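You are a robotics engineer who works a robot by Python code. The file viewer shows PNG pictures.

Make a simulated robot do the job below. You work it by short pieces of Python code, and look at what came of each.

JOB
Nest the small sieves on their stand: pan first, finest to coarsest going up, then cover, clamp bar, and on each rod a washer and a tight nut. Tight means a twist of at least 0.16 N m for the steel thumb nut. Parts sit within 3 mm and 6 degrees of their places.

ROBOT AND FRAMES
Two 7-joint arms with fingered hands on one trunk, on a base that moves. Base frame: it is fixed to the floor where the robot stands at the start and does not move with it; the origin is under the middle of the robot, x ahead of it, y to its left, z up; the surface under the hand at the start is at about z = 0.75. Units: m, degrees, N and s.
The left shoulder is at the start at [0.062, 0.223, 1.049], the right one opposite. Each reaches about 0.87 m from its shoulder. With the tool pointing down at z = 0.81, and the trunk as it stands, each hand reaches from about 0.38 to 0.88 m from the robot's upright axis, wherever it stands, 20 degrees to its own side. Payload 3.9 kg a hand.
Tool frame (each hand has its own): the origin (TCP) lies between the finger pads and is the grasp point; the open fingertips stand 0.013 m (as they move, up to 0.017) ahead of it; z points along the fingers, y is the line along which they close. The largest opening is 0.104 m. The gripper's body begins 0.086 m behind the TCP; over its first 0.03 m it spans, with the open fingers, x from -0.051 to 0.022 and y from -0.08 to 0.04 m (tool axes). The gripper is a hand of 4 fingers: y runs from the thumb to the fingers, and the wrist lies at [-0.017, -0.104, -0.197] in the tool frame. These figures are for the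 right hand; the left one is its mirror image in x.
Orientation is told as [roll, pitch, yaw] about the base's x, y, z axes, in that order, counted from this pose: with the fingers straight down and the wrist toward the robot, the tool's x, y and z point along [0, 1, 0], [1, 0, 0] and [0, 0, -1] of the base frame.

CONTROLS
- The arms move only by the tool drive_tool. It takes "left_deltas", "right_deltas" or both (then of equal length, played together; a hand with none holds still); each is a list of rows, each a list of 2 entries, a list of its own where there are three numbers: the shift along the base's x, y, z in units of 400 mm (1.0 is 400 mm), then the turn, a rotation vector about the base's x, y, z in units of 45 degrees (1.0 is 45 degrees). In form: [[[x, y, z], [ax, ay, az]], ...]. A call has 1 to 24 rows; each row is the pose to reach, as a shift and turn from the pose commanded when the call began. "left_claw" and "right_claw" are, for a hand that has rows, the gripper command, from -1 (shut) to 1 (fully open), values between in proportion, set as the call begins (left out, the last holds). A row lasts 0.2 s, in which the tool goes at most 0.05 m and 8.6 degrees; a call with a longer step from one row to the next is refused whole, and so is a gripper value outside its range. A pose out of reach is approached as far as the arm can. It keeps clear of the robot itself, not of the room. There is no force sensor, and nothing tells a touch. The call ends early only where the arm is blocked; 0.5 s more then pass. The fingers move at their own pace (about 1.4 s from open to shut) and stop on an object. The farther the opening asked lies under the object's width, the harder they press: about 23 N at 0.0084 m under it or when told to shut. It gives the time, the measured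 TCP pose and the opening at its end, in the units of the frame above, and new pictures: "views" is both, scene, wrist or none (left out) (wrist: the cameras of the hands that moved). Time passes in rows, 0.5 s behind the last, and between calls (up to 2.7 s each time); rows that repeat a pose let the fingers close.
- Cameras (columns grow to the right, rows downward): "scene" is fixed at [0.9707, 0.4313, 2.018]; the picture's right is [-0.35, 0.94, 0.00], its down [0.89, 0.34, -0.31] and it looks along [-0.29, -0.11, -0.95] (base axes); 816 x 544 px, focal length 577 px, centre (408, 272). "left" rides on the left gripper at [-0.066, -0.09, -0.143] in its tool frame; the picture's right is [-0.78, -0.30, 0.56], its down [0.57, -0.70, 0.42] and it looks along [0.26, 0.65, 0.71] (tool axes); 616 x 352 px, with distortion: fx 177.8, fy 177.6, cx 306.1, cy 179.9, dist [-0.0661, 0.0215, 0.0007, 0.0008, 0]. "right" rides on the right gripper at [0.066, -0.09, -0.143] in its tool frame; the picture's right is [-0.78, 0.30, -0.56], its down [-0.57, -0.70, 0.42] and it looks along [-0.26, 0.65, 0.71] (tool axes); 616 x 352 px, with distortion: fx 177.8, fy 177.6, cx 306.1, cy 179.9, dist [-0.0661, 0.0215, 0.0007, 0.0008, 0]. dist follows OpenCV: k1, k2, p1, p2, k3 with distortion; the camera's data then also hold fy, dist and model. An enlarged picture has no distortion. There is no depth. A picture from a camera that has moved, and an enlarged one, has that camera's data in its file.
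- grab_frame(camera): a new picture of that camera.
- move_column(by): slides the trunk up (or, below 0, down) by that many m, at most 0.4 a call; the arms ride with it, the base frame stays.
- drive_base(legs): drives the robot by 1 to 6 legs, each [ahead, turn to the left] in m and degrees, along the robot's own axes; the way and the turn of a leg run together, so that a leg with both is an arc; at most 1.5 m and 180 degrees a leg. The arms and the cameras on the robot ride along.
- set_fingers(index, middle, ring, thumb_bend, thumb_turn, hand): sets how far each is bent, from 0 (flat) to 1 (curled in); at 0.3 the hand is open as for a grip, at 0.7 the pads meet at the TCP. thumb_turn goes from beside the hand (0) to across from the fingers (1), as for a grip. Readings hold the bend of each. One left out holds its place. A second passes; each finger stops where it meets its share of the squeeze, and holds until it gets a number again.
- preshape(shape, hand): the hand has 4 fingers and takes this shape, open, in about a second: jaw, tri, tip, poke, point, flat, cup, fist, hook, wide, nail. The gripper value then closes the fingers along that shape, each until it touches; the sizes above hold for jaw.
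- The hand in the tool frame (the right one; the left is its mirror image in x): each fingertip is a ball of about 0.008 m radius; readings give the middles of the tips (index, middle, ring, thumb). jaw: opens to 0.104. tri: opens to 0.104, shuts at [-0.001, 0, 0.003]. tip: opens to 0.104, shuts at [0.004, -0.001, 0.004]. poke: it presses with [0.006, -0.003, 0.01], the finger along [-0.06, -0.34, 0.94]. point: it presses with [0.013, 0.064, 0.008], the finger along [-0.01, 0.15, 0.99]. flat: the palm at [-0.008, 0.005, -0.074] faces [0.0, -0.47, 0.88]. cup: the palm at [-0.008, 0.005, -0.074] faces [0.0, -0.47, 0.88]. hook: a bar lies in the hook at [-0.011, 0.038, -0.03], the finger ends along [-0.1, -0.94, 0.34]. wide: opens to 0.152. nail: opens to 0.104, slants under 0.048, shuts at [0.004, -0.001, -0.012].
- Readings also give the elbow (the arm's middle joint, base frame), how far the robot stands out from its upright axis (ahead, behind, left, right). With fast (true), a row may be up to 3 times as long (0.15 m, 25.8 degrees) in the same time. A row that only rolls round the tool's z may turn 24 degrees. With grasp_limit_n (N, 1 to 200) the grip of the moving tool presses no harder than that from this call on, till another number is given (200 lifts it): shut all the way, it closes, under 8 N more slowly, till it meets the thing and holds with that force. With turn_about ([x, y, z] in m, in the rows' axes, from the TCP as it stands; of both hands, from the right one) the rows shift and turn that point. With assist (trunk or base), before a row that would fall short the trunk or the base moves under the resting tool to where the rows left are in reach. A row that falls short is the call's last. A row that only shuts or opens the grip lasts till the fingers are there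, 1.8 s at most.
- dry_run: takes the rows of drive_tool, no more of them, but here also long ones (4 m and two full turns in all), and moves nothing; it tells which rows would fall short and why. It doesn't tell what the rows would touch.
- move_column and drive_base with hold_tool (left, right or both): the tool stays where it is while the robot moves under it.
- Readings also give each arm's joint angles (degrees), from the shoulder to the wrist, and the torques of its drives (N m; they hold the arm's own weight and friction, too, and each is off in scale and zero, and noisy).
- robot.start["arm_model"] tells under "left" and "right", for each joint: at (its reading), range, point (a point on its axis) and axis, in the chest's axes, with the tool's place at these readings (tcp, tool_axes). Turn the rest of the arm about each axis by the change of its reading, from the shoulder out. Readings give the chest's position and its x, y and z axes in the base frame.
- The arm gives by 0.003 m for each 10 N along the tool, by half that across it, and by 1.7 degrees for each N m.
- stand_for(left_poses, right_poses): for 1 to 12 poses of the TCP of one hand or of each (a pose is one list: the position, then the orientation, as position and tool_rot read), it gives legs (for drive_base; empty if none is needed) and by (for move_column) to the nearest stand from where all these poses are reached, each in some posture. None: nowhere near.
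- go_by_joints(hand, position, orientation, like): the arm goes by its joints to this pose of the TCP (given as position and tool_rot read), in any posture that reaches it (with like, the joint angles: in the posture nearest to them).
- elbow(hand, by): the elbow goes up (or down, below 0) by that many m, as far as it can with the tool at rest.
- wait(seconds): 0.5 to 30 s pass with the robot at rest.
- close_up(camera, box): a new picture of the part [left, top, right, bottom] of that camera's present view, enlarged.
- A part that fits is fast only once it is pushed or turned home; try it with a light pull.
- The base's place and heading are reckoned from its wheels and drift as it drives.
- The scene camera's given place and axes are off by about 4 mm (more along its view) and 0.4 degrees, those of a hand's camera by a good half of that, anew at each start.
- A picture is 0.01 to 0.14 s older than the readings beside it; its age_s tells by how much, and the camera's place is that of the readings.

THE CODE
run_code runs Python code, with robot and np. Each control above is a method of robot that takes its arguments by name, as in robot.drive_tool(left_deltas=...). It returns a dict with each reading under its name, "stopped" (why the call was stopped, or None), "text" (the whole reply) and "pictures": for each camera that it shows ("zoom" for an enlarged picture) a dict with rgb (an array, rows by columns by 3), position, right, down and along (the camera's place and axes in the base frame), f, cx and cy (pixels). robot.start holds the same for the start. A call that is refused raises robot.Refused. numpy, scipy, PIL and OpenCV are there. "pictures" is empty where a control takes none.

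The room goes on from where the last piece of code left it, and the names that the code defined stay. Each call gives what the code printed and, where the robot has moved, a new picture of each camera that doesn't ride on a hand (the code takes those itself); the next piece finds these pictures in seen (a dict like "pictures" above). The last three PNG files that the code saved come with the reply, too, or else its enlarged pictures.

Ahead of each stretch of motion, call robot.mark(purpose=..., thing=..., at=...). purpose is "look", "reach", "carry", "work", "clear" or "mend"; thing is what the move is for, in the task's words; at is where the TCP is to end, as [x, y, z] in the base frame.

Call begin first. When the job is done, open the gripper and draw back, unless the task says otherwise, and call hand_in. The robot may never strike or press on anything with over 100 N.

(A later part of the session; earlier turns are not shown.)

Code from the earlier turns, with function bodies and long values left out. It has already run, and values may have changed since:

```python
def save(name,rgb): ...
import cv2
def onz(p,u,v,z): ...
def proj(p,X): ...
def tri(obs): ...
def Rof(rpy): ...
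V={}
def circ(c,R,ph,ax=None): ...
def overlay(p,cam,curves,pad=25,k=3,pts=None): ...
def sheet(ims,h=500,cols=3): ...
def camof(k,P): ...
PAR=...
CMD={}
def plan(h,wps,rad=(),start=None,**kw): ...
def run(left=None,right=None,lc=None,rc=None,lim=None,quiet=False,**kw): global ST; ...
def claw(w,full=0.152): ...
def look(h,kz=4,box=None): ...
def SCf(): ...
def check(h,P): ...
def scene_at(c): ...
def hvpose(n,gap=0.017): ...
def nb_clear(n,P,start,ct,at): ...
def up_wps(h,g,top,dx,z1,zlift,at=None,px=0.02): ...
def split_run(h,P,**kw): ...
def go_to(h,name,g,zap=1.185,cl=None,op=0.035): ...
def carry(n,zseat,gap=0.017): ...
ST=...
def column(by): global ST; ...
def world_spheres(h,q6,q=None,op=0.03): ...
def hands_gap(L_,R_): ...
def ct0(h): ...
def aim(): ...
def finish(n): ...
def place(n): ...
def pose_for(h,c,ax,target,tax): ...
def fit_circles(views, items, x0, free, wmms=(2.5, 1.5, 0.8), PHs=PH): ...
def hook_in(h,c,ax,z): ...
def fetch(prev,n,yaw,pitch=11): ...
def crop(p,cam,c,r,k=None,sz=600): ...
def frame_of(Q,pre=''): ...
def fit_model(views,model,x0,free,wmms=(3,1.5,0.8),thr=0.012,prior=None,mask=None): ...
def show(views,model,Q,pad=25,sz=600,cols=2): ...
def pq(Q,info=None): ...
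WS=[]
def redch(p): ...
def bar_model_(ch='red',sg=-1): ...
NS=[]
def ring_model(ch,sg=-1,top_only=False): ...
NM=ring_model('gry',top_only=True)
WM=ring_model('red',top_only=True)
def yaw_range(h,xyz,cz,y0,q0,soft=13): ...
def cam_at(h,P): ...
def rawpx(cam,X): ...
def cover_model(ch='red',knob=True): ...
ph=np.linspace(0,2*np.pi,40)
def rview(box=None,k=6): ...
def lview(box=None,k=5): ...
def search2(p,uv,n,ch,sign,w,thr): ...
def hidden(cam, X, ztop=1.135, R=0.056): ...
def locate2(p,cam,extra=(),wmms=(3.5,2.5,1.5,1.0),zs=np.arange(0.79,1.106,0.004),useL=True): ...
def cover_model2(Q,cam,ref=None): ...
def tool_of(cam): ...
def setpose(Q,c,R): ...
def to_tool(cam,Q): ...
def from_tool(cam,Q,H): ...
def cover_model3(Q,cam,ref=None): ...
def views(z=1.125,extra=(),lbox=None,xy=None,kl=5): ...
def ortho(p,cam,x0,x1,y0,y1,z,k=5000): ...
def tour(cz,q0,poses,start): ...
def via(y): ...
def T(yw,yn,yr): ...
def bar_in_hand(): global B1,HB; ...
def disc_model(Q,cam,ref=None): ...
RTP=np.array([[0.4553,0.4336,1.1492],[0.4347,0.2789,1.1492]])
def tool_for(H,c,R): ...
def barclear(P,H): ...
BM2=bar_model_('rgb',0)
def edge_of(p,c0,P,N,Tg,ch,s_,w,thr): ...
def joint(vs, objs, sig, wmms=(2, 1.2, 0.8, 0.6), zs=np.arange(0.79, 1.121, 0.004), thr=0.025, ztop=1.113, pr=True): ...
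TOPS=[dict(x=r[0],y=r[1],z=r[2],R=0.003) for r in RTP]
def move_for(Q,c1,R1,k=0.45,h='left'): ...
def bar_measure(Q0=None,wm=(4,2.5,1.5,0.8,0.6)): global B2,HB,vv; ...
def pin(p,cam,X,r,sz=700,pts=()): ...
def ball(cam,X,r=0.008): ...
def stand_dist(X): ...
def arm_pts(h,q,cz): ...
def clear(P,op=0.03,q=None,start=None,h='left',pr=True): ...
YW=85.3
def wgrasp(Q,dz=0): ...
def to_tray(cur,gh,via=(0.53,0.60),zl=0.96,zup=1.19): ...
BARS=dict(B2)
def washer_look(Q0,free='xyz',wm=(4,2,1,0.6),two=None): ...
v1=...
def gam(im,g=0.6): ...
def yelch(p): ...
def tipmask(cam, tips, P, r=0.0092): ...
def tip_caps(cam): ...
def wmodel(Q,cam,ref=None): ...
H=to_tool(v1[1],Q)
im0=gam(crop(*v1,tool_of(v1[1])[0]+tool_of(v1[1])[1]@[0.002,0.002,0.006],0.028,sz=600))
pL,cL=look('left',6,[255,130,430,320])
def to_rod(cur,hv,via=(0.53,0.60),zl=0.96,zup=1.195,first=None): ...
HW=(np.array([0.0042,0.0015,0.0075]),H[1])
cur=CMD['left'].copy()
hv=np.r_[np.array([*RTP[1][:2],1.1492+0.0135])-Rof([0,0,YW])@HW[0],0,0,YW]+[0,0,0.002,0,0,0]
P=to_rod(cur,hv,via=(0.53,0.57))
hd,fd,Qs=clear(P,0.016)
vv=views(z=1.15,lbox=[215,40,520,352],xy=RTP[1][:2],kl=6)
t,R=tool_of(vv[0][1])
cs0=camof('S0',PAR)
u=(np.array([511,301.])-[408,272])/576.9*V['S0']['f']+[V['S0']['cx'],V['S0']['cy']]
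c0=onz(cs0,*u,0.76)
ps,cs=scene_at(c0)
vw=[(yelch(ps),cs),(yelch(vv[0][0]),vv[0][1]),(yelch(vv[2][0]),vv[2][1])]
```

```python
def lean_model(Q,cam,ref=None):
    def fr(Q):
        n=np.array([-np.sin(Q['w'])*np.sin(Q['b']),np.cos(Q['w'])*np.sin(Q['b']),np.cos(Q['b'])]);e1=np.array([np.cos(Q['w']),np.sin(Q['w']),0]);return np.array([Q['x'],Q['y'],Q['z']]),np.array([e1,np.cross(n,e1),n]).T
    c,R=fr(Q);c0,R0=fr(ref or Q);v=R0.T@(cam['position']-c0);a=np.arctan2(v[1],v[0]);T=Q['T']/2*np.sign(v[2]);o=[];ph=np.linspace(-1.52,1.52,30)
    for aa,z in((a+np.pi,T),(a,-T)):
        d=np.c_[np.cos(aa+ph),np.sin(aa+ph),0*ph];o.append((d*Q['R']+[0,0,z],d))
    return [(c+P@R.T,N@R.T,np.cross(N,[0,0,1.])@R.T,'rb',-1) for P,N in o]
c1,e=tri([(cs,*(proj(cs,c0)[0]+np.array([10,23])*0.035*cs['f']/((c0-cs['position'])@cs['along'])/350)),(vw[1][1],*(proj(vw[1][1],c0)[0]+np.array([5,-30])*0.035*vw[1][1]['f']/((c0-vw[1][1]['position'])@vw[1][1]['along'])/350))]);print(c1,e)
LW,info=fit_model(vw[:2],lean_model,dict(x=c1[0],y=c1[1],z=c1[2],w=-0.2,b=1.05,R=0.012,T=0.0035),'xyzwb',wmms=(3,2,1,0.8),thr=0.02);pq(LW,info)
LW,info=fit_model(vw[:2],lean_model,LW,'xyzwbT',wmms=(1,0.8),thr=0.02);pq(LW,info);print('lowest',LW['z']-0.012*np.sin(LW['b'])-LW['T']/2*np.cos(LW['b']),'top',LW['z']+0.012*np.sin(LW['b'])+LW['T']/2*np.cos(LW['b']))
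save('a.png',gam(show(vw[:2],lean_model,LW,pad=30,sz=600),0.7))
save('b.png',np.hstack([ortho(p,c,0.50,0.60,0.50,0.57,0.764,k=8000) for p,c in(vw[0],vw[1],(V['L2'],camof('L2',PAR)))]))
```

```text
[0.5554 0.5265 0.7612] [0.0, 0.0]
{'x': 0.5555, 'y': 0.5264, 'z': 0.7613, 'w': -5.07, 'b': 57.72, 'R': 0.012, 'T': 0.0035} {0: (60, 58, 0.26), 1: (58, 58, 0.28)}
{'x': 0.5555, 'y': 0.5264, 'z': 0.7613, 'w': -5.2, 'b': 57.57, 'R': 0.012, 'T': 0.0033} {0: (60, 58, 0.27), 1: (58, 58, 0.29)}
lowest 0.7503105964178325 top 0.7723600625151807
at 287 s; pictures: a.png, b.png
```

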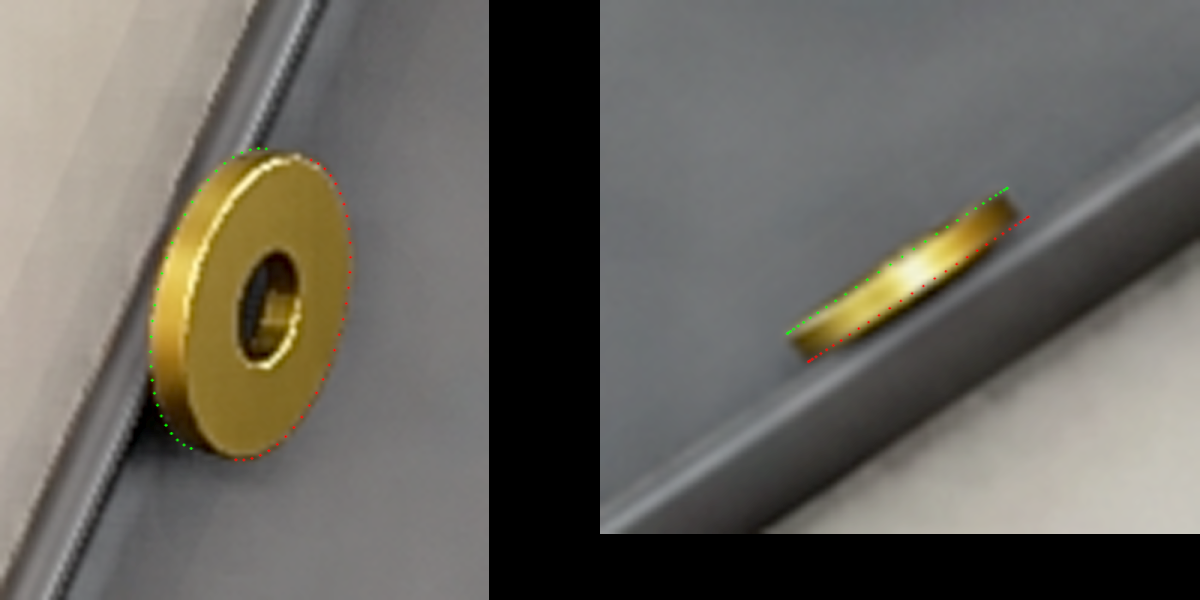

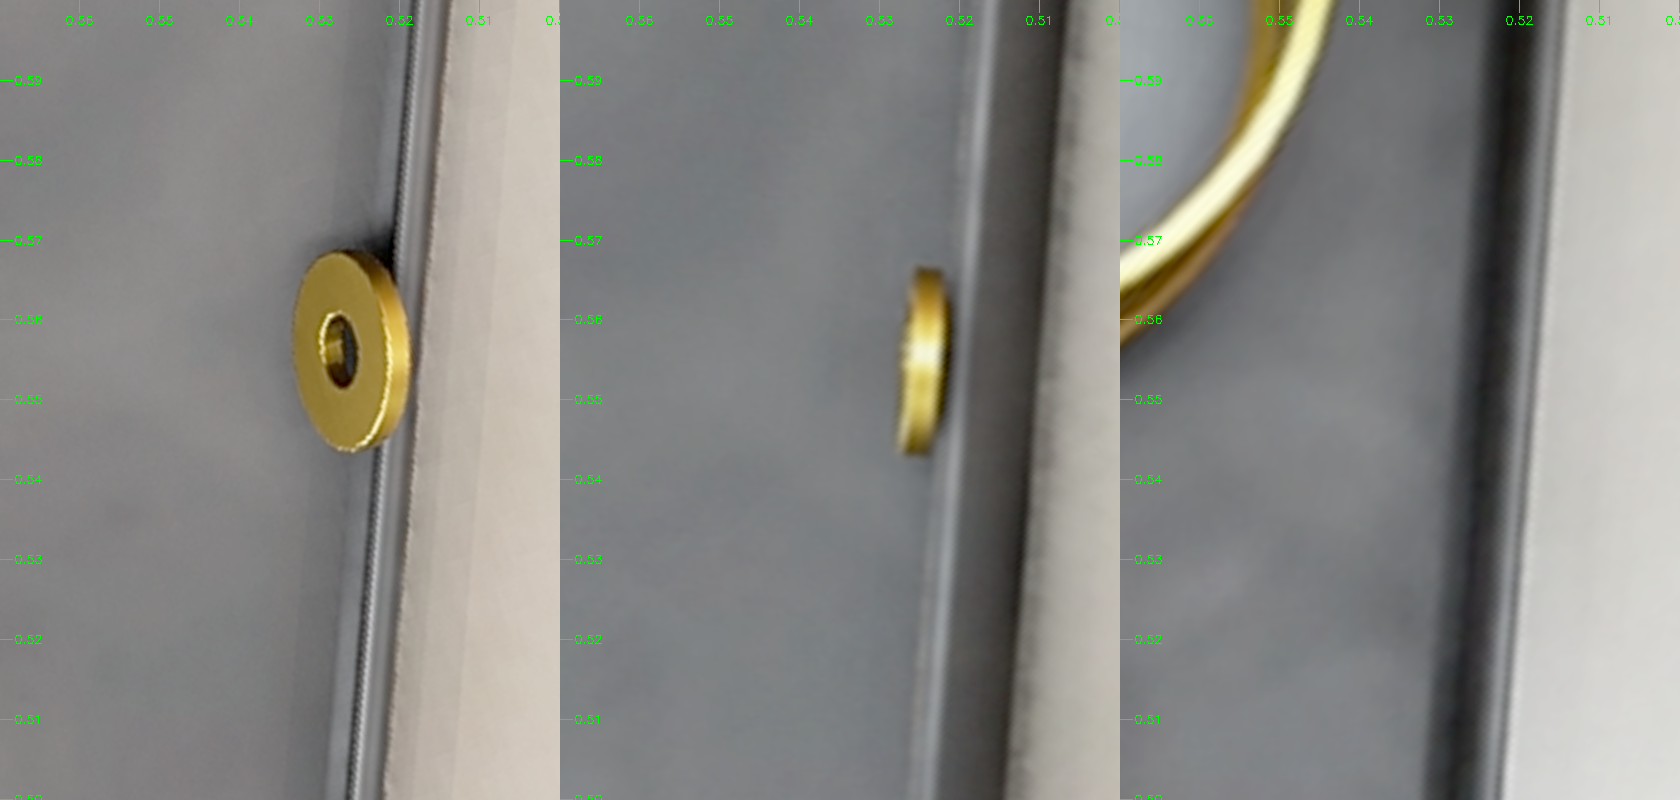

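```python
robot.mark(purpose='mend',thing='washer',at=[0.556,0.51,0.79])
ST=robot.preshape(shape='nail',hand='left');print(ST['left_fingertips'],ST['left_opening'],ST['left_bend'],ST['stopped'])
cur=CMD['left'].copy()
run(left=[cur+[0.001,0,dz,0,0,dy] for dz,dy in((0.004,0),(0.010,0),(0.017,0),(0.022,0))],lc=claw(0.034,0.104),lim=5)
print(ST['left_fingertips'],ST['left_opening'],ST['left_bend'])
vv=views(z=1.18,lbox=[215,40,520,352],xy=RTP[1][:2],kl=6)
t,R=tool_of(vv[0][1]);print(t);tips=t+np.array(ST['left_fingertips'])@R.T
save('a.png',sheet([pin(p,c,t,0.045,sz=750,pts=[ball(c,tips[0]),ball(c,tips[3])]) for p,c in vv],750,2))
```

```text
[[-0.0124, 0.0528, 0.0051], [0.0113, -0.0039, -0.0453], [0.0302, -0.0091, -0.0507], [-0.0006, -0.0533, 0.0028]] 0.0937 [0.33, 0.92, 0.93, 0.36, 0.98] None
left at [ 0.4386  0.2748  1.1907  0.1    -0.2    85.    ] err mm [-1.2 -2.3 -3.5] deg [ 0.1 -0.2 -0.3] open 0.0394 q [133.2, 25.4, -110.9, 81.4, -51.8, 105.5, -22.2] elb [0.3569, 0.4941, 1.4883]
t 289.0 chest [0.025, 0.3841, 1.2704] stopped None
[[-0.0101, 0.0254, -0.0108], [0.0113, -0.0039, -0.0453], [0.03, -0.0069, -0.0541], [0.0002, -0.0266, -0.0132]] 0.0394 [0.66, 0.93, 0.95, 0.43, 1.0]
{'d_mm': [-1.0, 2.4, -11.0], 'd_deg': [0.04, -0.05, -0.02], 'rods': [('R', 46)], 'plate': [(1, 15), (2, 5)], 'ex': 0, 'med': 0.2}
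{'d_mm': [0.6, 0.3, -0.7], 'd_deg': [-0.01, -0.08, -0.05], 'rods': [('R', 63)], 'plate': [(0, 19), (2, 8)], 'ex': 0, 'med': 0.2}
[0.4384 0.2775 1.1806]
at 289 s; pictures: scene, a.png
```

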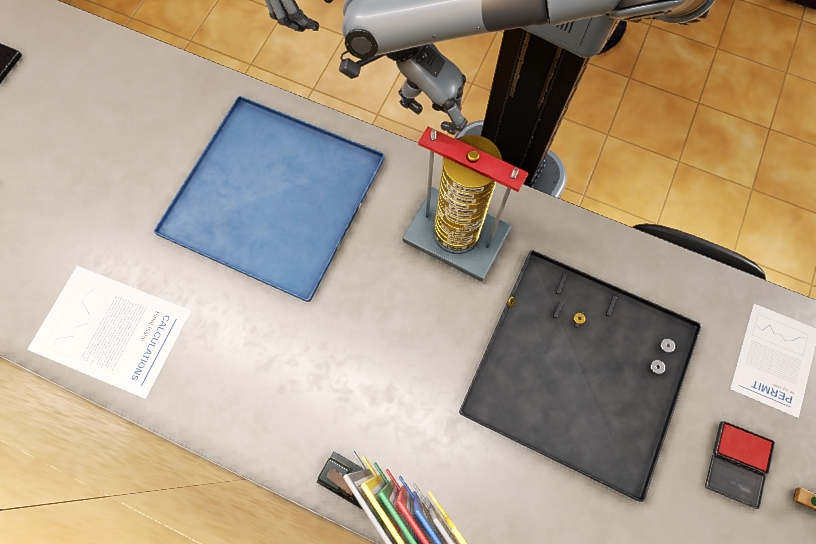

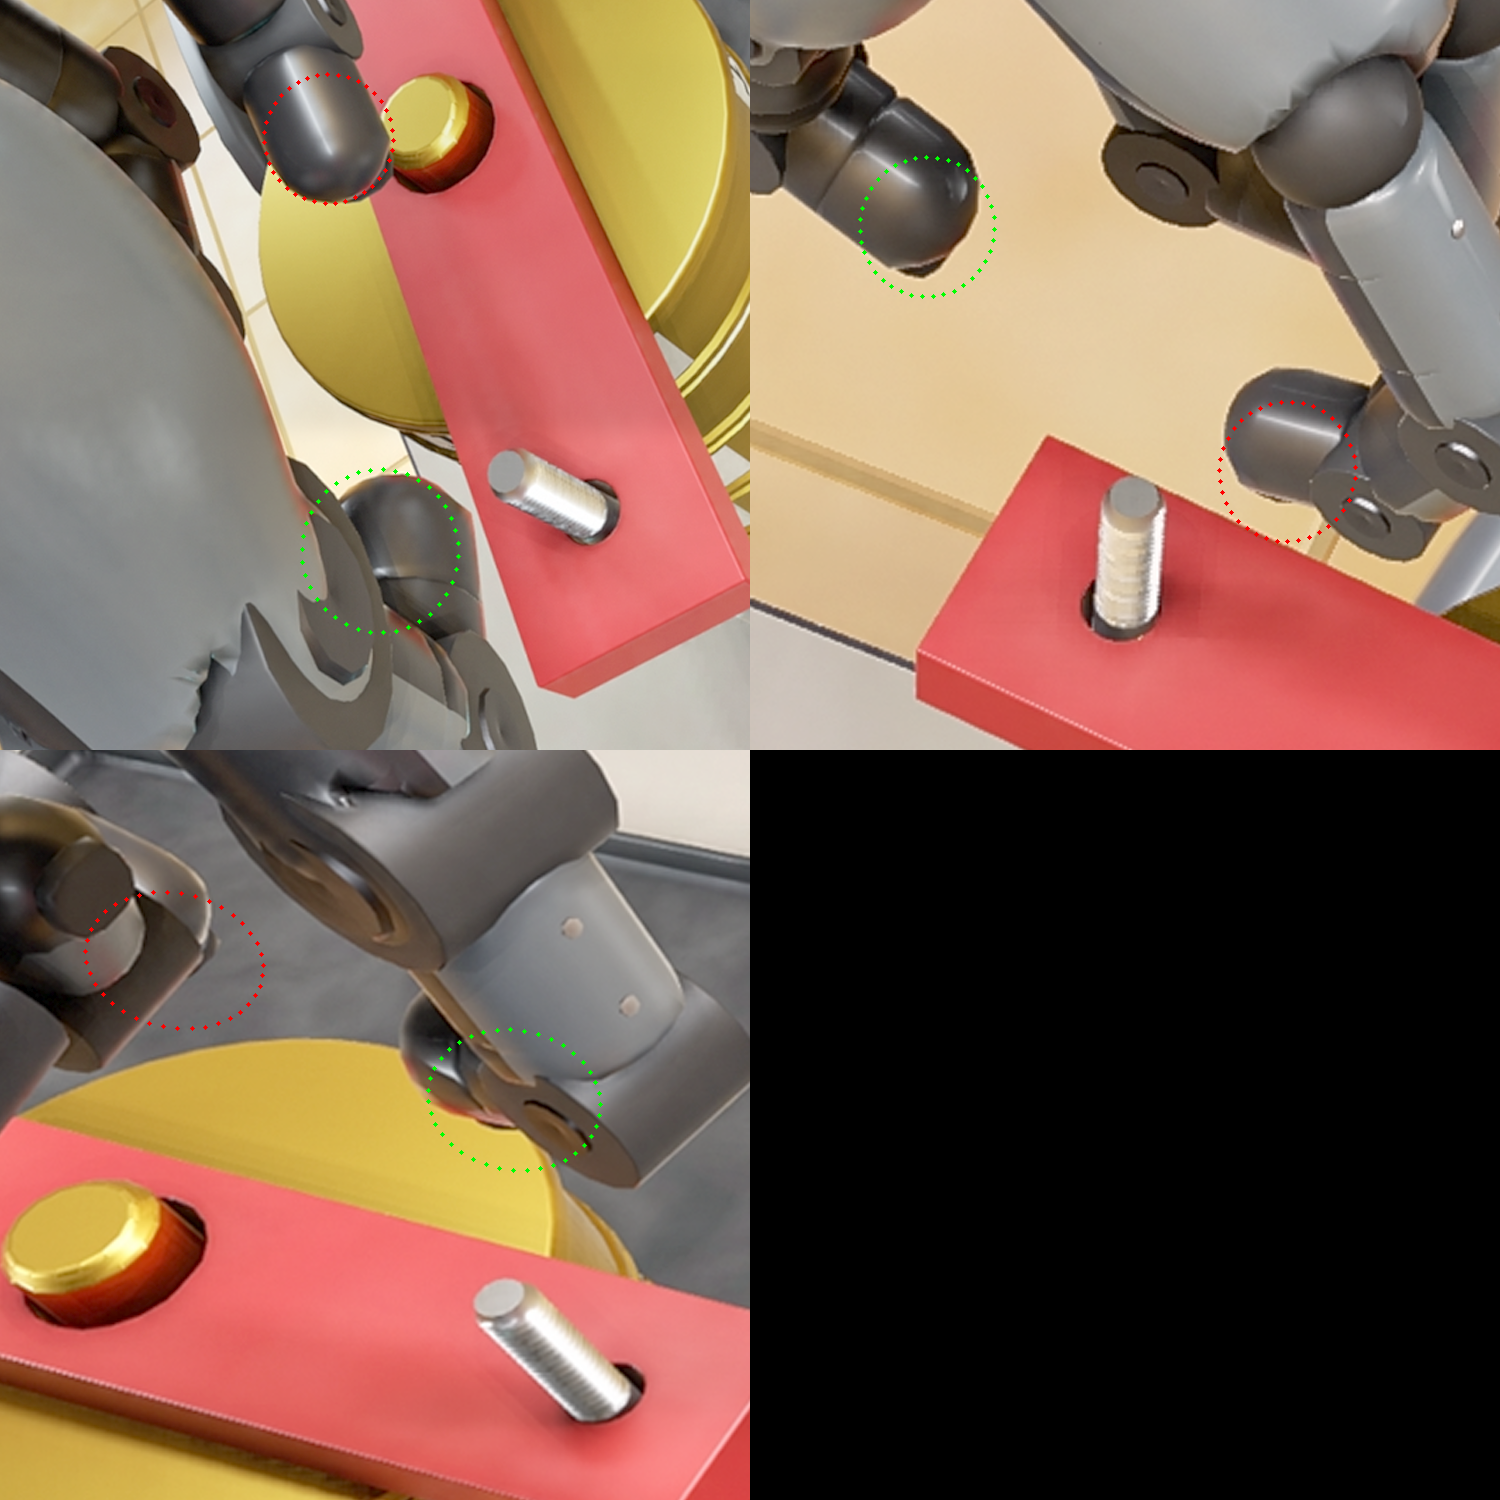

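```python
def stand_views(z=1.15,xy=None,lbox=(215,40,520,352),kl=6,pr=True):
    pL,cL=look('left',kl,list(lbox));redch(pL);pR,cR=look('right',6,[0,60,260,300]);redch(pR);ps,cs=scene_at([*(SCf() if xy is None else xy),z]);redch(ps)
    vs=[(yelch(pL),cL),(yelch(ps),cs),(yelch(pR),cR)]
    _,vs=joint(vs,[(BM2,BARS,'',(0,2),0.7),(disc_model,TOPS[0],'',(0,2),0.5),(disc_model,TOPS[1],'',(0,2),0.5)],[(0.002,0.003),None,(0.0015,0.002)],wmms=(3.5,2.5,1.5,0.8),pr=pr)
    return vs
vv=stand_views(1.18,RTP[1][:2]);t,R=tool_of(vv[0][1]);print(t,ST['left_position'],vv[2][1]['position']);tips=t+np.array(ST['left_fingertips'])@R.T
save('a.png',sheet([pin(p,c,tips[j],0.022,sz=600,pts=[ball(c,tips[j]),tips[j]+np.outer(np.linspace(0,0.012,7),[0,0,-1])]) for j in(0,3) for p,c in vv],600,3))
save('b.png',sheet([overlay(p,cam,[m[0] for m in BM2(BARS,cam)]+[circ(r,0.003,ph)[0] for r in RTP],pad=30,k=None) for p,cam in vv],600,3))
```

```text
{(0, 0): (179, 156, 0.23), (0, 2): (158, 135, 0.28), (1, 0): (11, 6, 1.07), (1, 2): (13, 3, 1.96), (2, 0): (23, 9, 1.44), (2, 2): (24, 4, 2.35)} {0: ([-0.4, 1.4, 1.1], [-0.26, -0.23, -0.05], [('R', 47)]), 2: ([-1.0, -1.3, -0.9], [0.1, -0.16, -0.13], [('R', 59)])}
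[0.4395 0.2758 1.192 ] [0.4386, 0.2748, 1.1907] [0.2845 0.0372 1.4188]
at 289 s; pictures: a.png, b.png
```

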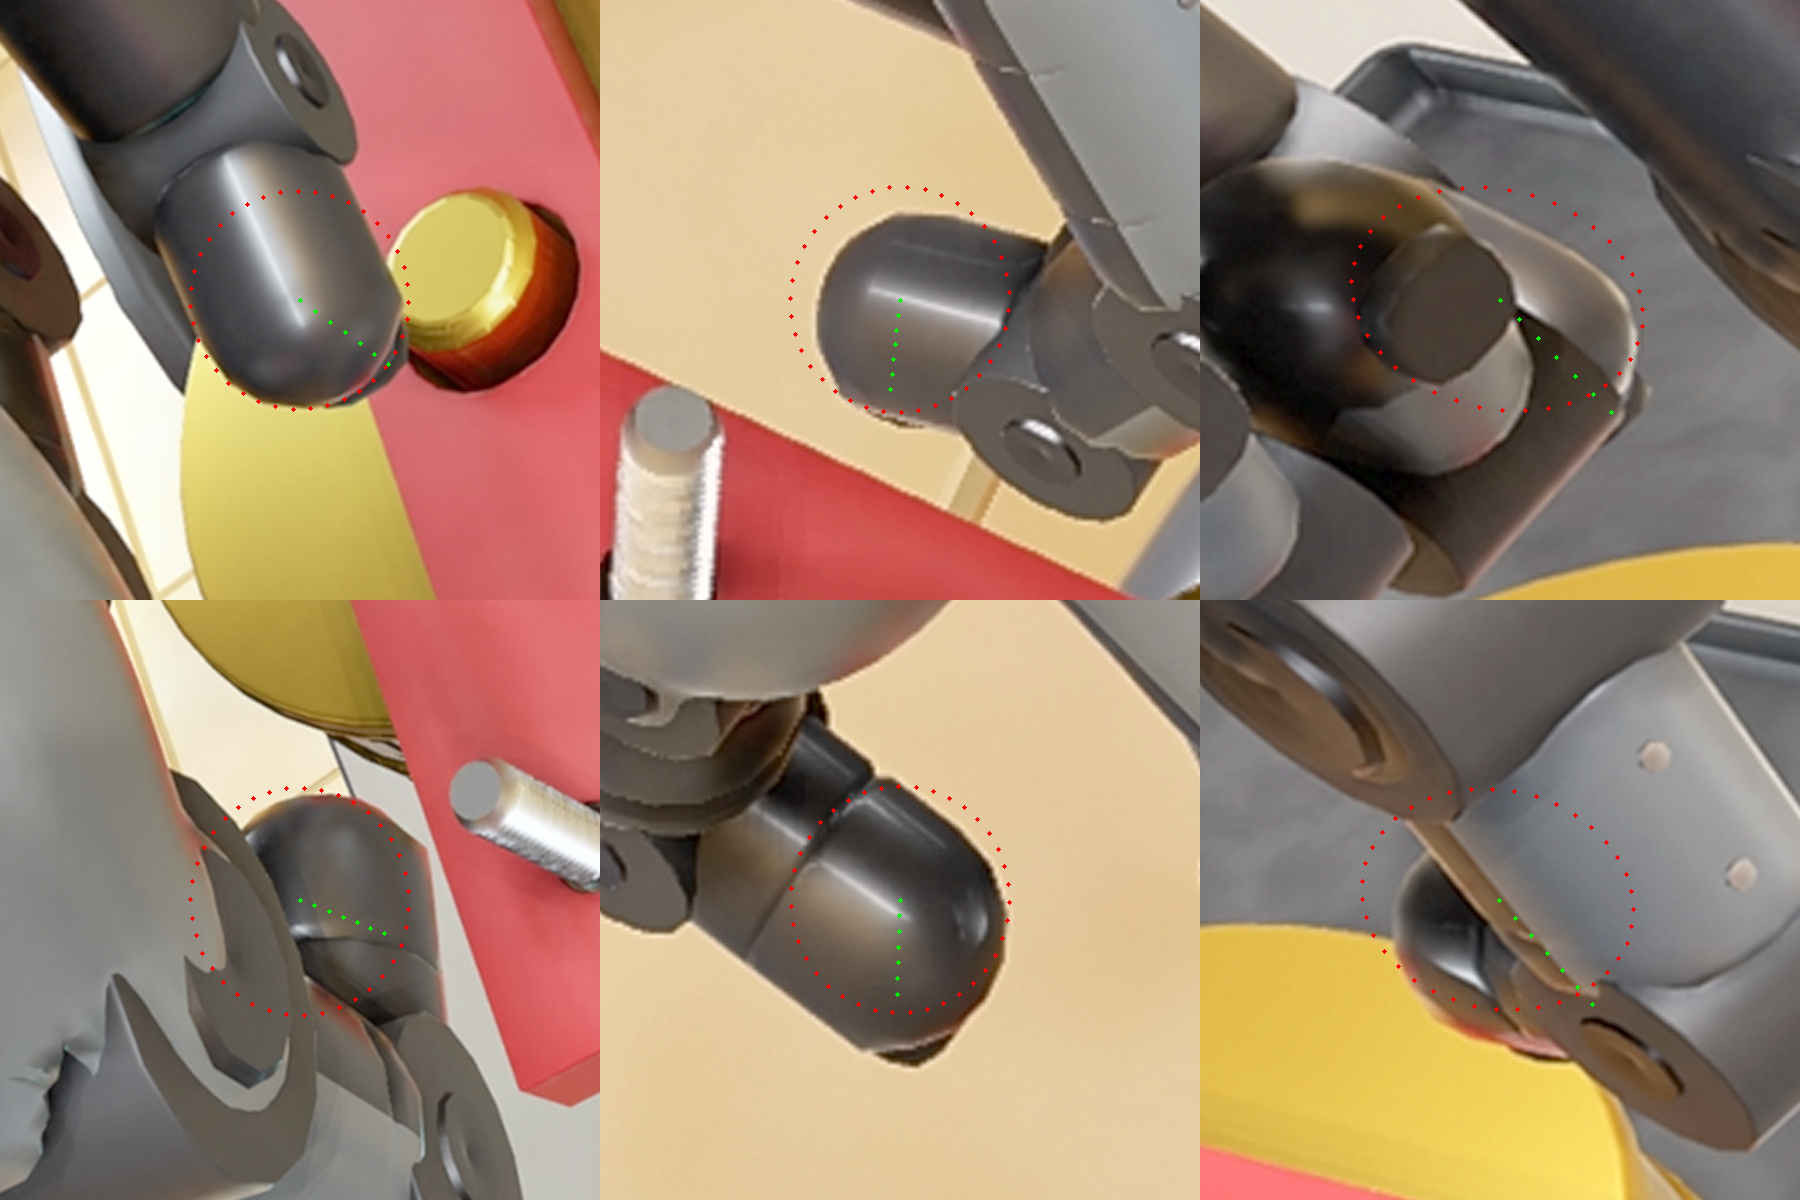

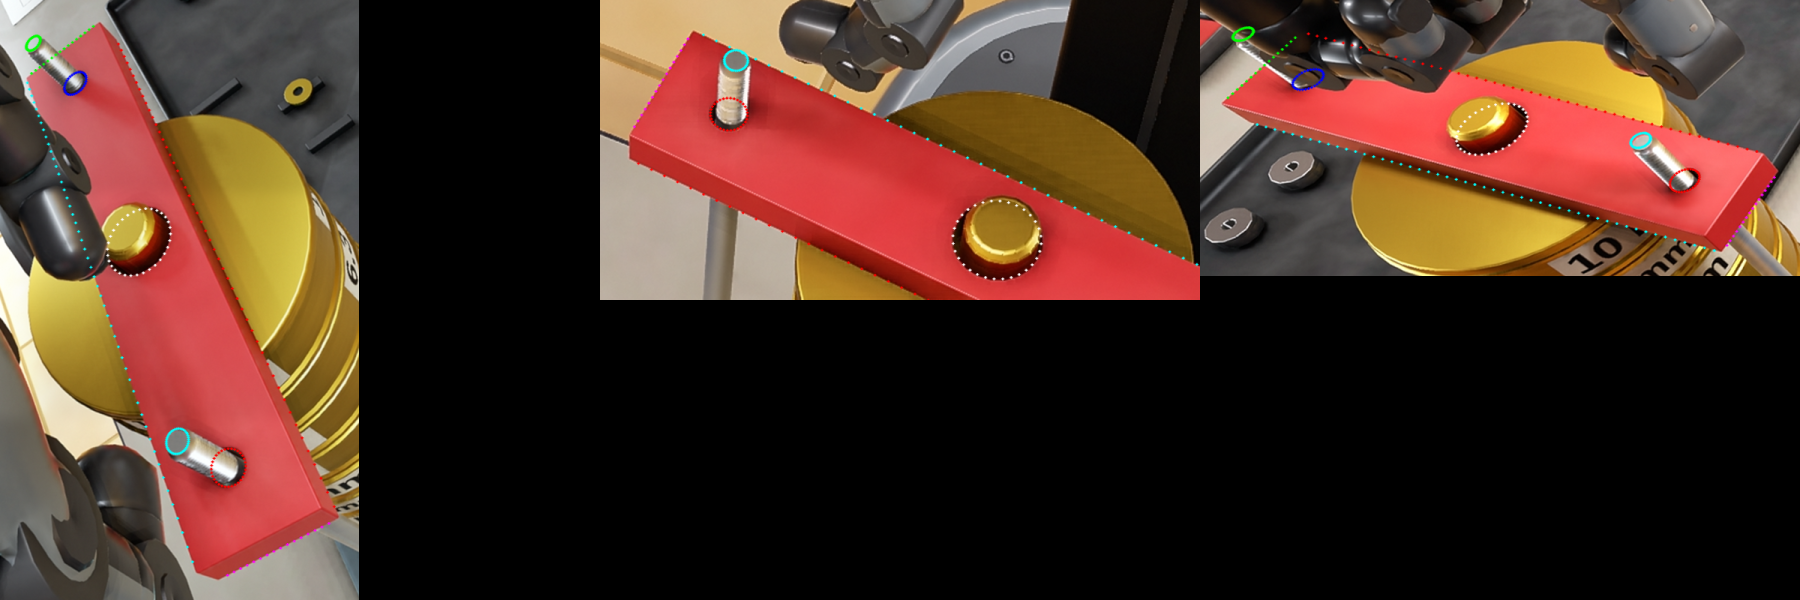

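```python
cur=CMD['left'].copy();YN=178.
IDX=np.array([-0.010,0.0235,-0.0100])
def idx_at(p,yaw=YN): return np.r_[np.array(p)-Rof([0,0,yaw])@IDX,0,0,yaw]
g0=idx_at([0.5535,0.503,0.800]);print(g0)
for via,ym in(((0.58,0.40),130),((0.62,0.42),135),((0.60,0.5),135)):
    P=plan('left',[[*via,1.19,0,0,ym],np.r_[g0[0]+0.03,g0[1]+0.02,0.95,0,0,YN-5],g0],[(0.09,0.1),(0.1,0.08)],v0=0.01,acc=0.014,v=0.049)
    hd,fd,Qs=clear(np.vstack([P,idx_at([0.5535,0.503,0.776]),idx_at([0.556,0.533,0.778]),[0.557,0.541,0.751,0,0,YN]]),0.04);print(fd)
```

```text
[  0.5766   0.4922   0.79     0.       0.     178.    ]
rows 20 hand [41, 40, 45, 48, 51, 54, 49, 45, 47, 53, 64, 81, 89, 84, 76, 70, 67, 67, 72, 78] forearm 80 124 margin 8(j6) [  68.   30. -134.   36.  -29.   79.    6.]
[226, 226, 231, 243, 257, 251, 238, 221, 202, 188, 176, 163, 148, 130, 112, 101, 95, 80, 102, 124]
rows 20 hand [41, 41, 49, 49, 57, 65, 74, 74, 73, 74, 79, 87, 92, 84, 76, 70, 67, 67, 72, 78] forearm 80 124 margin 4(j6) [  68.   30. -134.   36.  -29.   79.    6.]
[226, 227, 235, 250, 258, 256, 246, 230, 211, 195, 182, 166, 150, 131, 113, 101, 95, 80, 102, 124]
rows 20 hand [38, 37, 44, 35, 33, 43, 62, 65, 68, 73, 79, 88, 92, 84, 76, 70, 67, 67, 72, 78] forearm 80 124 margin 8(j6) [  68.   30. -134.   36.  -29.   79.    6.]
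[225, 224, 229, 246, 253, 258, 257, 247, 229, 209, 189, 170, 150, 130, 112, 101, 95, 80, 102, 124]
at 289 s; pictures: none, as the robot has not moved
```

```python
P=plan('left',[[0.58,0.40,1.195,0,0,130],np.r_[g0[0]+0.03,g0[1]+0.02,0.95,0,0,YN-5],g0],[(0.09,0.1),(0.1,0.08)],v0=0.01,acc=0.014,v=0.049)
check('left',np.vstack([P,[0.557,0.541,0.751,0,0,YN]]))
robot.mark(purpose='mend',thing='washer',at=list(map(float,g0[:3])))
run(left=P);print(ST['left_fingertips'],ST['left_opening'])
pL,cL=look('left',6,[235,110,430,320]);redch(yelch(pL));t,R=tool_of(cL);print(t)
ps,cs=scene_at([0.555,0.526,0.76]);yelch(ps)
L1,info=fit_model([(pL,cL)],lean_model,dict(LW,z=0.763,x=0.556,T=0.003),'xyz',wmms=(5,3,2,1,0.8),thr=0.02);pq(L1,info)
tips=t+np.array(ST['left_fingertips'])@R.T;print(tips[[0,3]])
save('a.png',gam(sheet([overlay(pL,cL,[m[0] for m in lean_model(L1,cL)]+[ball(cL,tips[0]),ball(cL,tips[3])],pad=120,k=None),ps['rgb']],800,2),0.7))
```

```text
left at [  0.5732   0.4886   0.7871  -0.2     -0.2    177.7   ] err mm [-3.4 -3.6 -2.9] deg [-0.2 -0.2 -0.3] open 0.0339 q [69.8, 26.4, -124.7, 31.0, -36.2, 86.0, 11.7] elb [0.4216, 0.5899, 1.181]
t 292.9 chest [0.0244, 0.3837, 1.2718] stopped None
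[[-0.0094, 0.024, -0.0115], [0.0108, -0.0031, -0.0451], [0.03, -0.0069, -0.0541], [-0.0004, -0.0255, -0.0134]] 0.0339
[0.5748 0.4883 0.7869]
{'x': 0.557, 'y': 0.525, 'z': 0.7616, 'w': -5.2, 'b': 57.57, 'R': 0.012, 'T': 0.003} {0: (59, 48, 0.63)}
[[0.5512 0.4986 0.7985]
 [0.6003 0.4877 0.8002]]
at 293 s; pictures: scene, a.png
```

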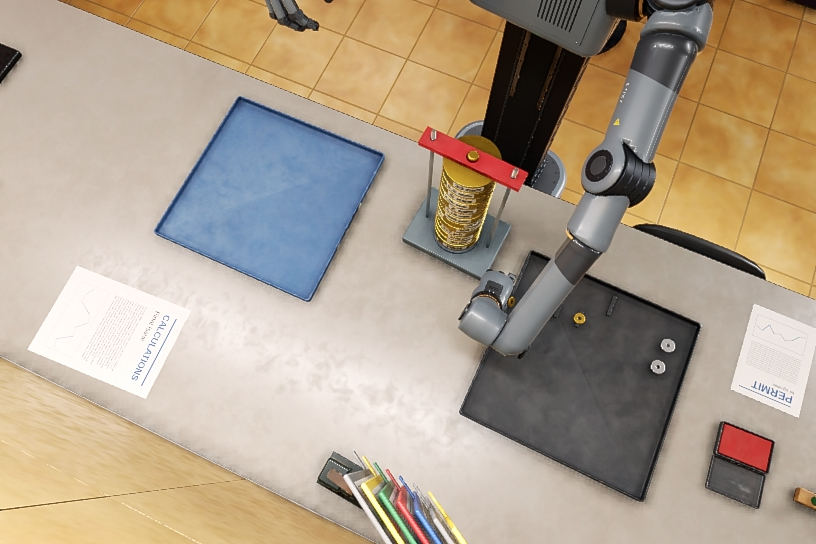

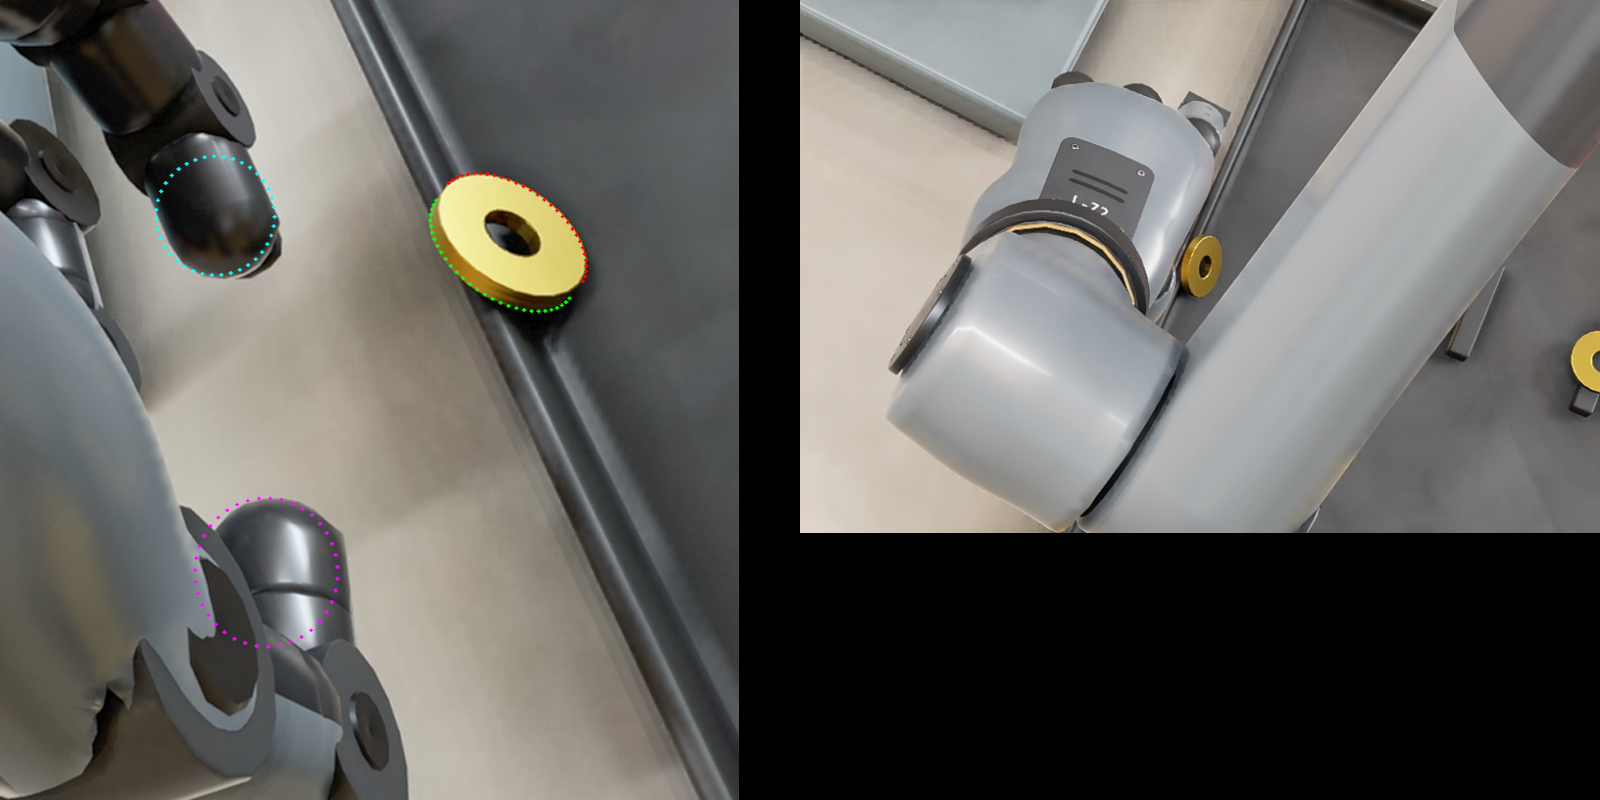

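```python
cur=CMD['left'].copy();a=cur+[0.0045,0.003,-0.0230,0,0,0]
P=plan('left',[a,a+[0.0028,0.032,0.002,0,0,0]],[(0.006,0.004)],v=0.007,v0=0.005,v1=0.004,acc=0.003);print(len(P))
robot.mark(purpose='mend',thing='washer',at=list(map(float,P[-1][:3])))
run(left=P);print(ST['left_fingertips'],ST['left_opening'])
pL,cL=look('left',6,[235,110,430,320]);redch(yelch(pL));t,R=tool_of(cL);print(t);tips=t+np.array(ST['left_fingertips'])@R.T;print(tips[[0,3]])
ps,cs=scene_at([0.555,0.54,0.76]);yelch(ps)
save('a.png',gam(sheet([crop(pL,cL,[0.56,0.54,0.76],0.06,sz=800),ps['rgb']],800,2),0.7))
```

```text
9
left at [  0.5824   0.5253   0.7656  -0.2     -0.2    177.7   ] err mm [-1.5 -1.9 -3.4] deg [-0.2 -0.2 -0.3] open 0.0343 q [63.4, 23.0, -124.0, 17.0, -37.3, 90.2, 4.6] elb [0.4094, 0.5872, 1.1437]
t 295.0 chest [0.0252, 0.3832, 1.2703] stopped None
[[-0.0086, 0.0232, -0.012], [0.0108, -0.0031, -0.0451], [0.03, -0.0069, -0.0541], [-0.0005, -0.0248, -0.013]] 0.0343
[0.5834 0.524  0.7648]
[[0.5606 0.5334 0.7769]
 [0.6083 0.5235 0.7777]]
at 295 s; pictures: scene, a.png
```

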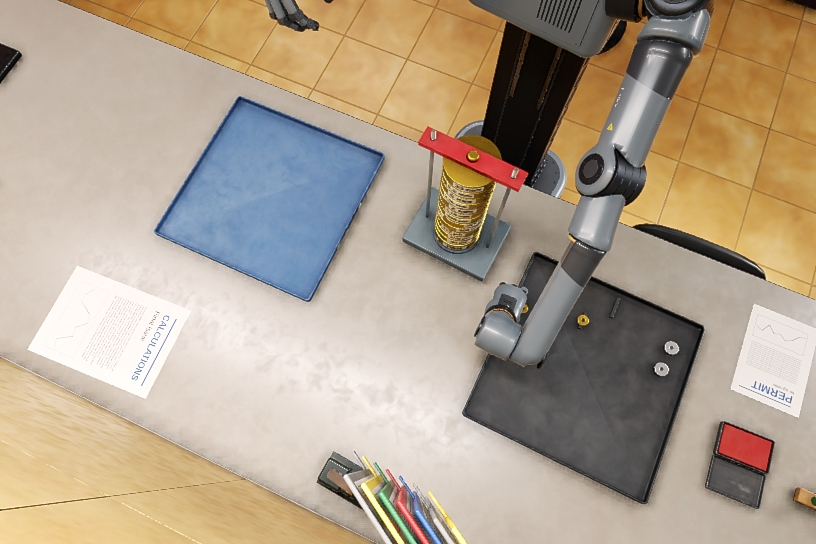

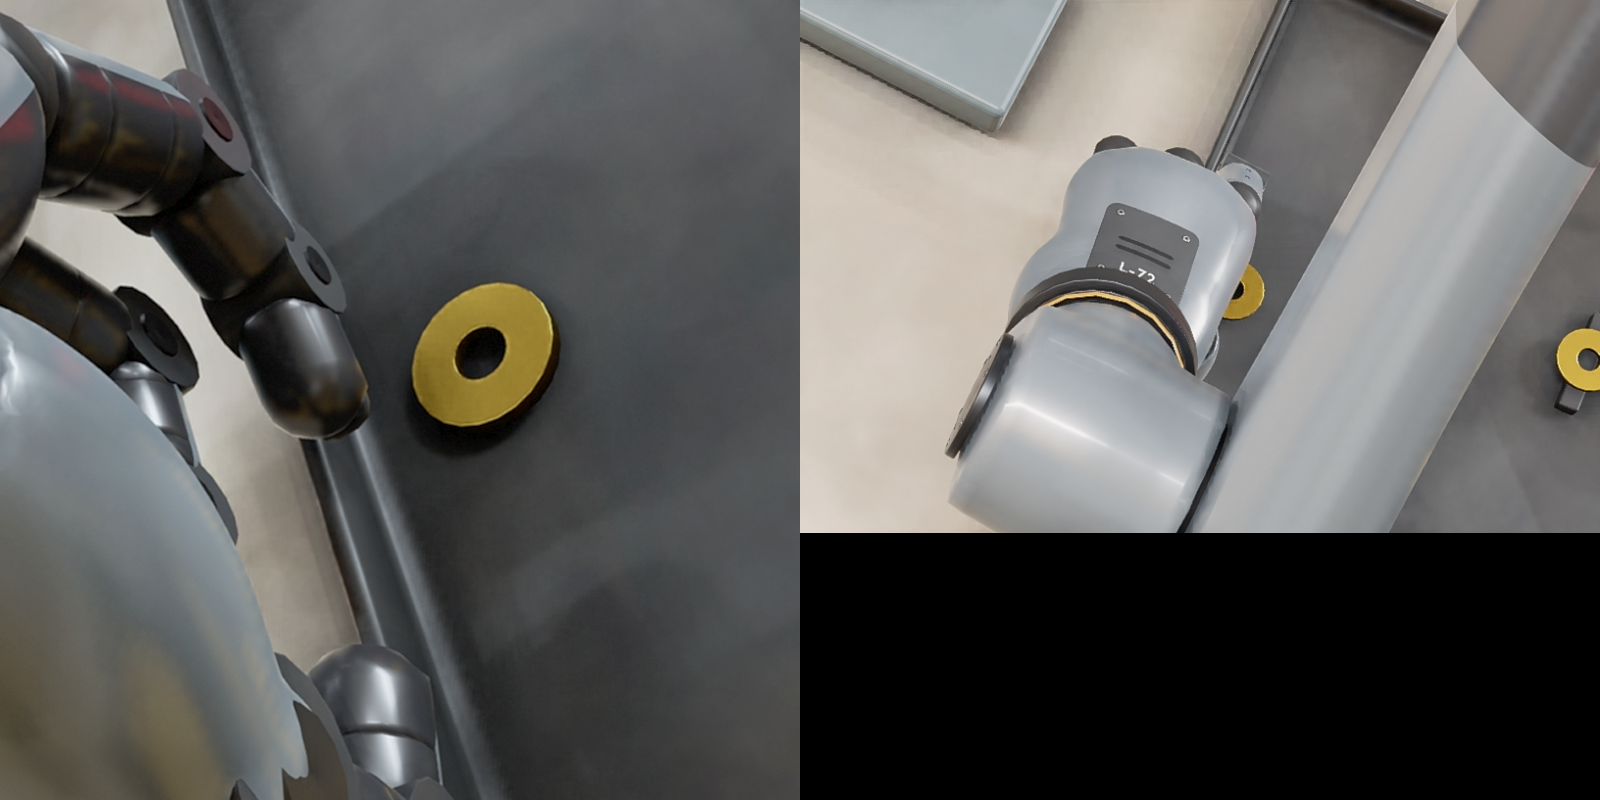

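```python
redch(ps)
u=proj(cL,[0.56,0.54,0.76])[0];k=0.06*cL['f']/((np.array([0.56,0.54,0.76])-cL['position'])@cL['along'])/400;c0=onz(cL,*(u+np.array([82,-46])*k),0.7545);print(c0)
F0=dict(WS[0],x=c0[0],y=c0[1],z=c0[2],T=0.003,a=0,b=0)
F1,info=fit_model([(pL,cL)],WM,F0,'xyz',wmms=(3,2,1,0.6));pq(F1,info)
F2,info=fit_model([(ps,cs)],WM,dict(F1,z=0.755),'xy',wmms=(3,2,1,0.6));pq(F2,info)
p2,c2=scene_at([0.54,0.68,0.76]);redch(p2)
W2,info=fit_model([(p2,c2)],WM,dict(WS[1],y=WS[1]['y']+0.009),'xy',wmms=(5,3,2,1,0.6));pq(W2,info);print('tray moved',W2['x']-WS[1]['x'],W2['y']-WS[1]['y']);WS[1]=W2
p3,c3=scene_at([0.55,0.87,0.76]);redch(p3)
for i in range(2):
    N2,info=fit_model([(p3,c3)],NM,dict(NS[i],y=NS[i]['y']+0.009),'xy',wmms=(5,3,2,1,0.6));print(N2['x']-NS[i]['x'],N2['y']-NS[i]['y'],info);NS[i]=N2
save('a.png',np.hstack([ortho(pL,cL,0.52,0.63,0.50,0.58,0.7626,k=7000),ortho(ps,cs,0.48,0.59,0.50,0.58,0.7635,k=7000)]))
save('b.png',sheet([overlay(pL,cL,[m[0] for m in WM(F1,cL)],k=None),overlay(p2,c2,[m[0] for m in WM(W2,c2)],k=None),overlay(p3,c3,[m[0] for N in NS for m in NM(N,c3)],k=None)],400,3))
```

```text
[0.558  0.5532 0.7545]
{'x': 0.5577, 'y': 0.5531, 'z': 0.7548, 'R': 0.012, 'r': 0.0043, 'T': 0.003, 'a': 0.0, 'b': 0.0} {0: (88, 88, 0.27)}
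{'x': 0.5579, 'y': 0.5549, 'z': 0.755, 'R': 0.012, 'r': 0.0043, 'T': 0.003, 'a': 0.0, 'b': 0.0} {0: (57, 54, 0.3)}
{'x': 0.5386, 'y': 0.6884, 'z': 0.7625, 'R': 0.012, 'r': 0.0043, 'T': 0.002, 'a': 0.0, 'b': 0.0} {0: (88, 88, 0.21)}
tray moved 0.0014154345727990236 0.008221248456739438
0.00231306235003903 0.008460247351179562 {0: (88, 88, 0.32)}
0.002255554525983583 0.008189945776354235 {0: (88, 88, 0.39)}
at 295 s; pictures: a.png, b.png
```

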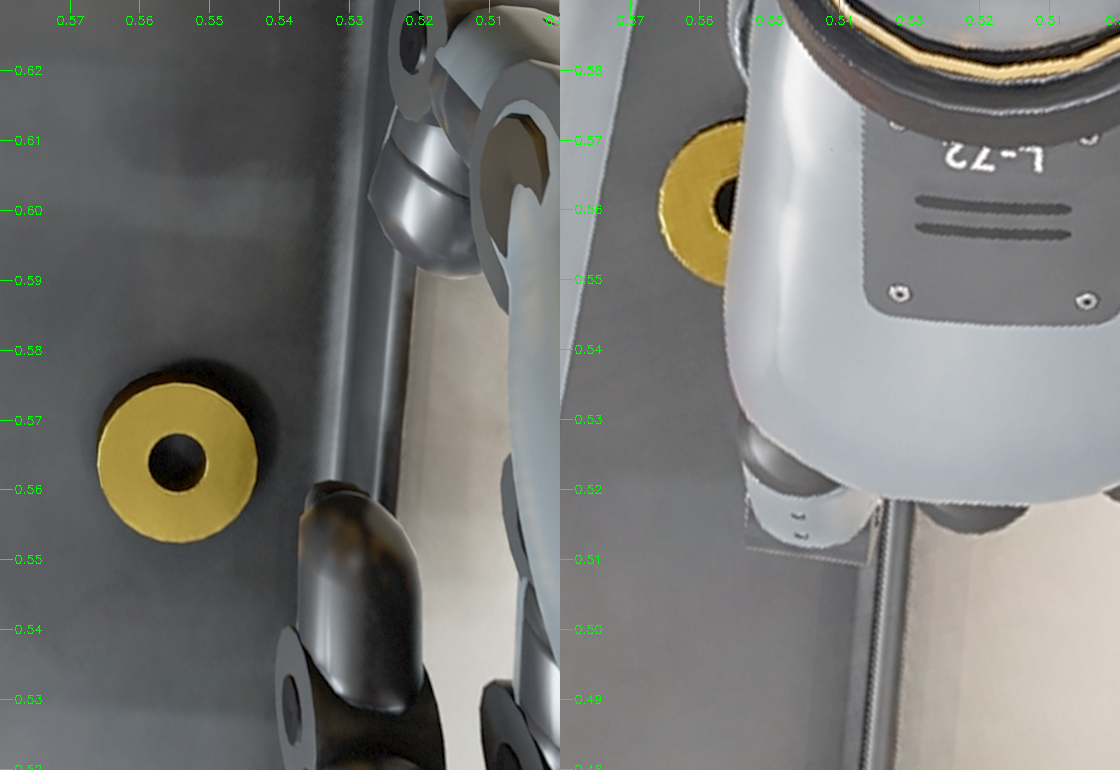

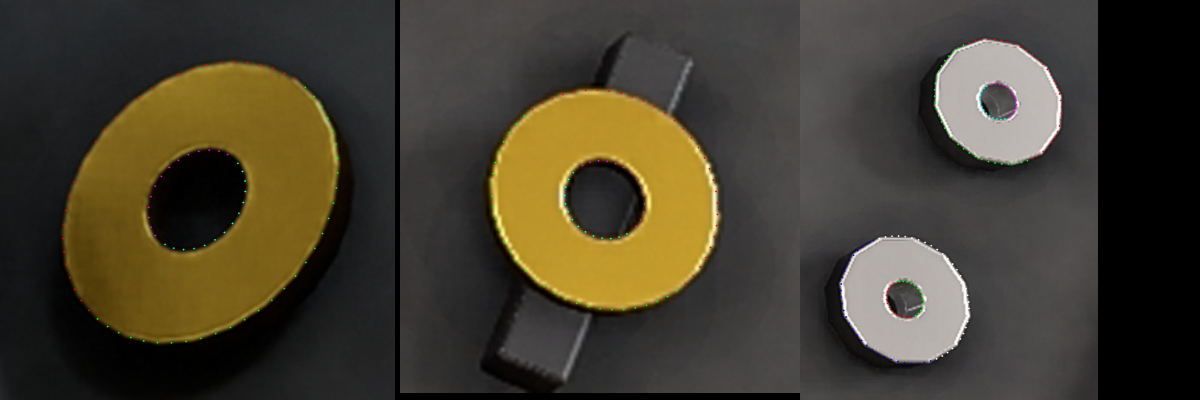

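```python
cur=CMD['left'].copy();PM=np.array([-0.0042,-0.001,0.]);d=np.array([F1['x'],F1['y'],0.7518+0.0045])-R@PM-t;print(d)
g=cur+np.r_[d,0,0,0]+[-0.0005,0,0,0,0,0]
P=plan('left',[cur+[0,0,0.006,0,0,0],np.r_[g[:2],cur[2]+0.005,g[3:]],g],[(0.003,0.004),(0.008,0.006)],v=0.012,v0=0.003,v1=0.003,acc=0.004);print(len(P))
robot.mark(purpose='mend',thing='washer',at=list(map(float,g[:3])))
run(left=P)
def tipview(Q0,free='xyz',wm=(4,2,1,0.6)):
    global t,R,pL,cL,tips
    pL,cL=look('left',6,[245,110,420,300]);redch(yelch(pL));t,R=tool_of(cL);tips=t+np.array(ST['left_fingertips'])@R.T
    TP=[(tips[j]+R@[0,0,0.0015],tips[j]+R@[0,0.014*s,-0.010]) for j,s in((0,1),(3,-1))]
    Q,info=fit_model([(pL,cL)],WM,Q0(cL) if callable(Q0) else Q0,free,wmms=wm,thr=0.02,mask=lambda vi,P:tipmask(cL,TP,P,0.0085));H=to_tool(cL,Q)
    pq({k:Q[k] for k in 'xyzab'},info);print('tcp',t.round(4),'in tool',(1000*H[0]).round(1),np.degrees(H[1][:2,2]).round(1),[ST['left_fingertips'][j] for j in(0,3)],ST['left_opening'])
    return Q,H,gam(overlay(pL,cL,[m[0] for m in WM(Q,cL)],pad=170,k=None),0.7)
F1,H,im=tipview(F1);save('a.png',im)
```

```text
[-0.0269  0.025  -0.0085]
7
left at [  0.5554   0.5513   0.7593  -0.2     -0.2    177.7   ] err mm [-1.1 -0.9 -1.2] deg [-0.2 -0.2 -0.3] open 0.0343 q [66.4, 34.5, -122.3, 38.0, -41.4, 81.2, 9.0] elb [0.4169, 0.6327, 1.1793]
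t 296.8 chest [0.0252, 0.3834, 1.2703] stopped None
{'x': 0.5586, 'y': 0.5536, 'z': 0.7537, 'a': 0.0, 'b': 0.0} {0: (76, 74, 0.42)}
tcp [0.5557 0.5507 0.7579] in tool [-2.9 -2.7  4.2] [-0.2  0.1] [[-0.0086, 0.0232, -0.012], [-0.0005, -0.0248, -0.013]] 0.0343
at 297 s; pictures: scene, a.png
```

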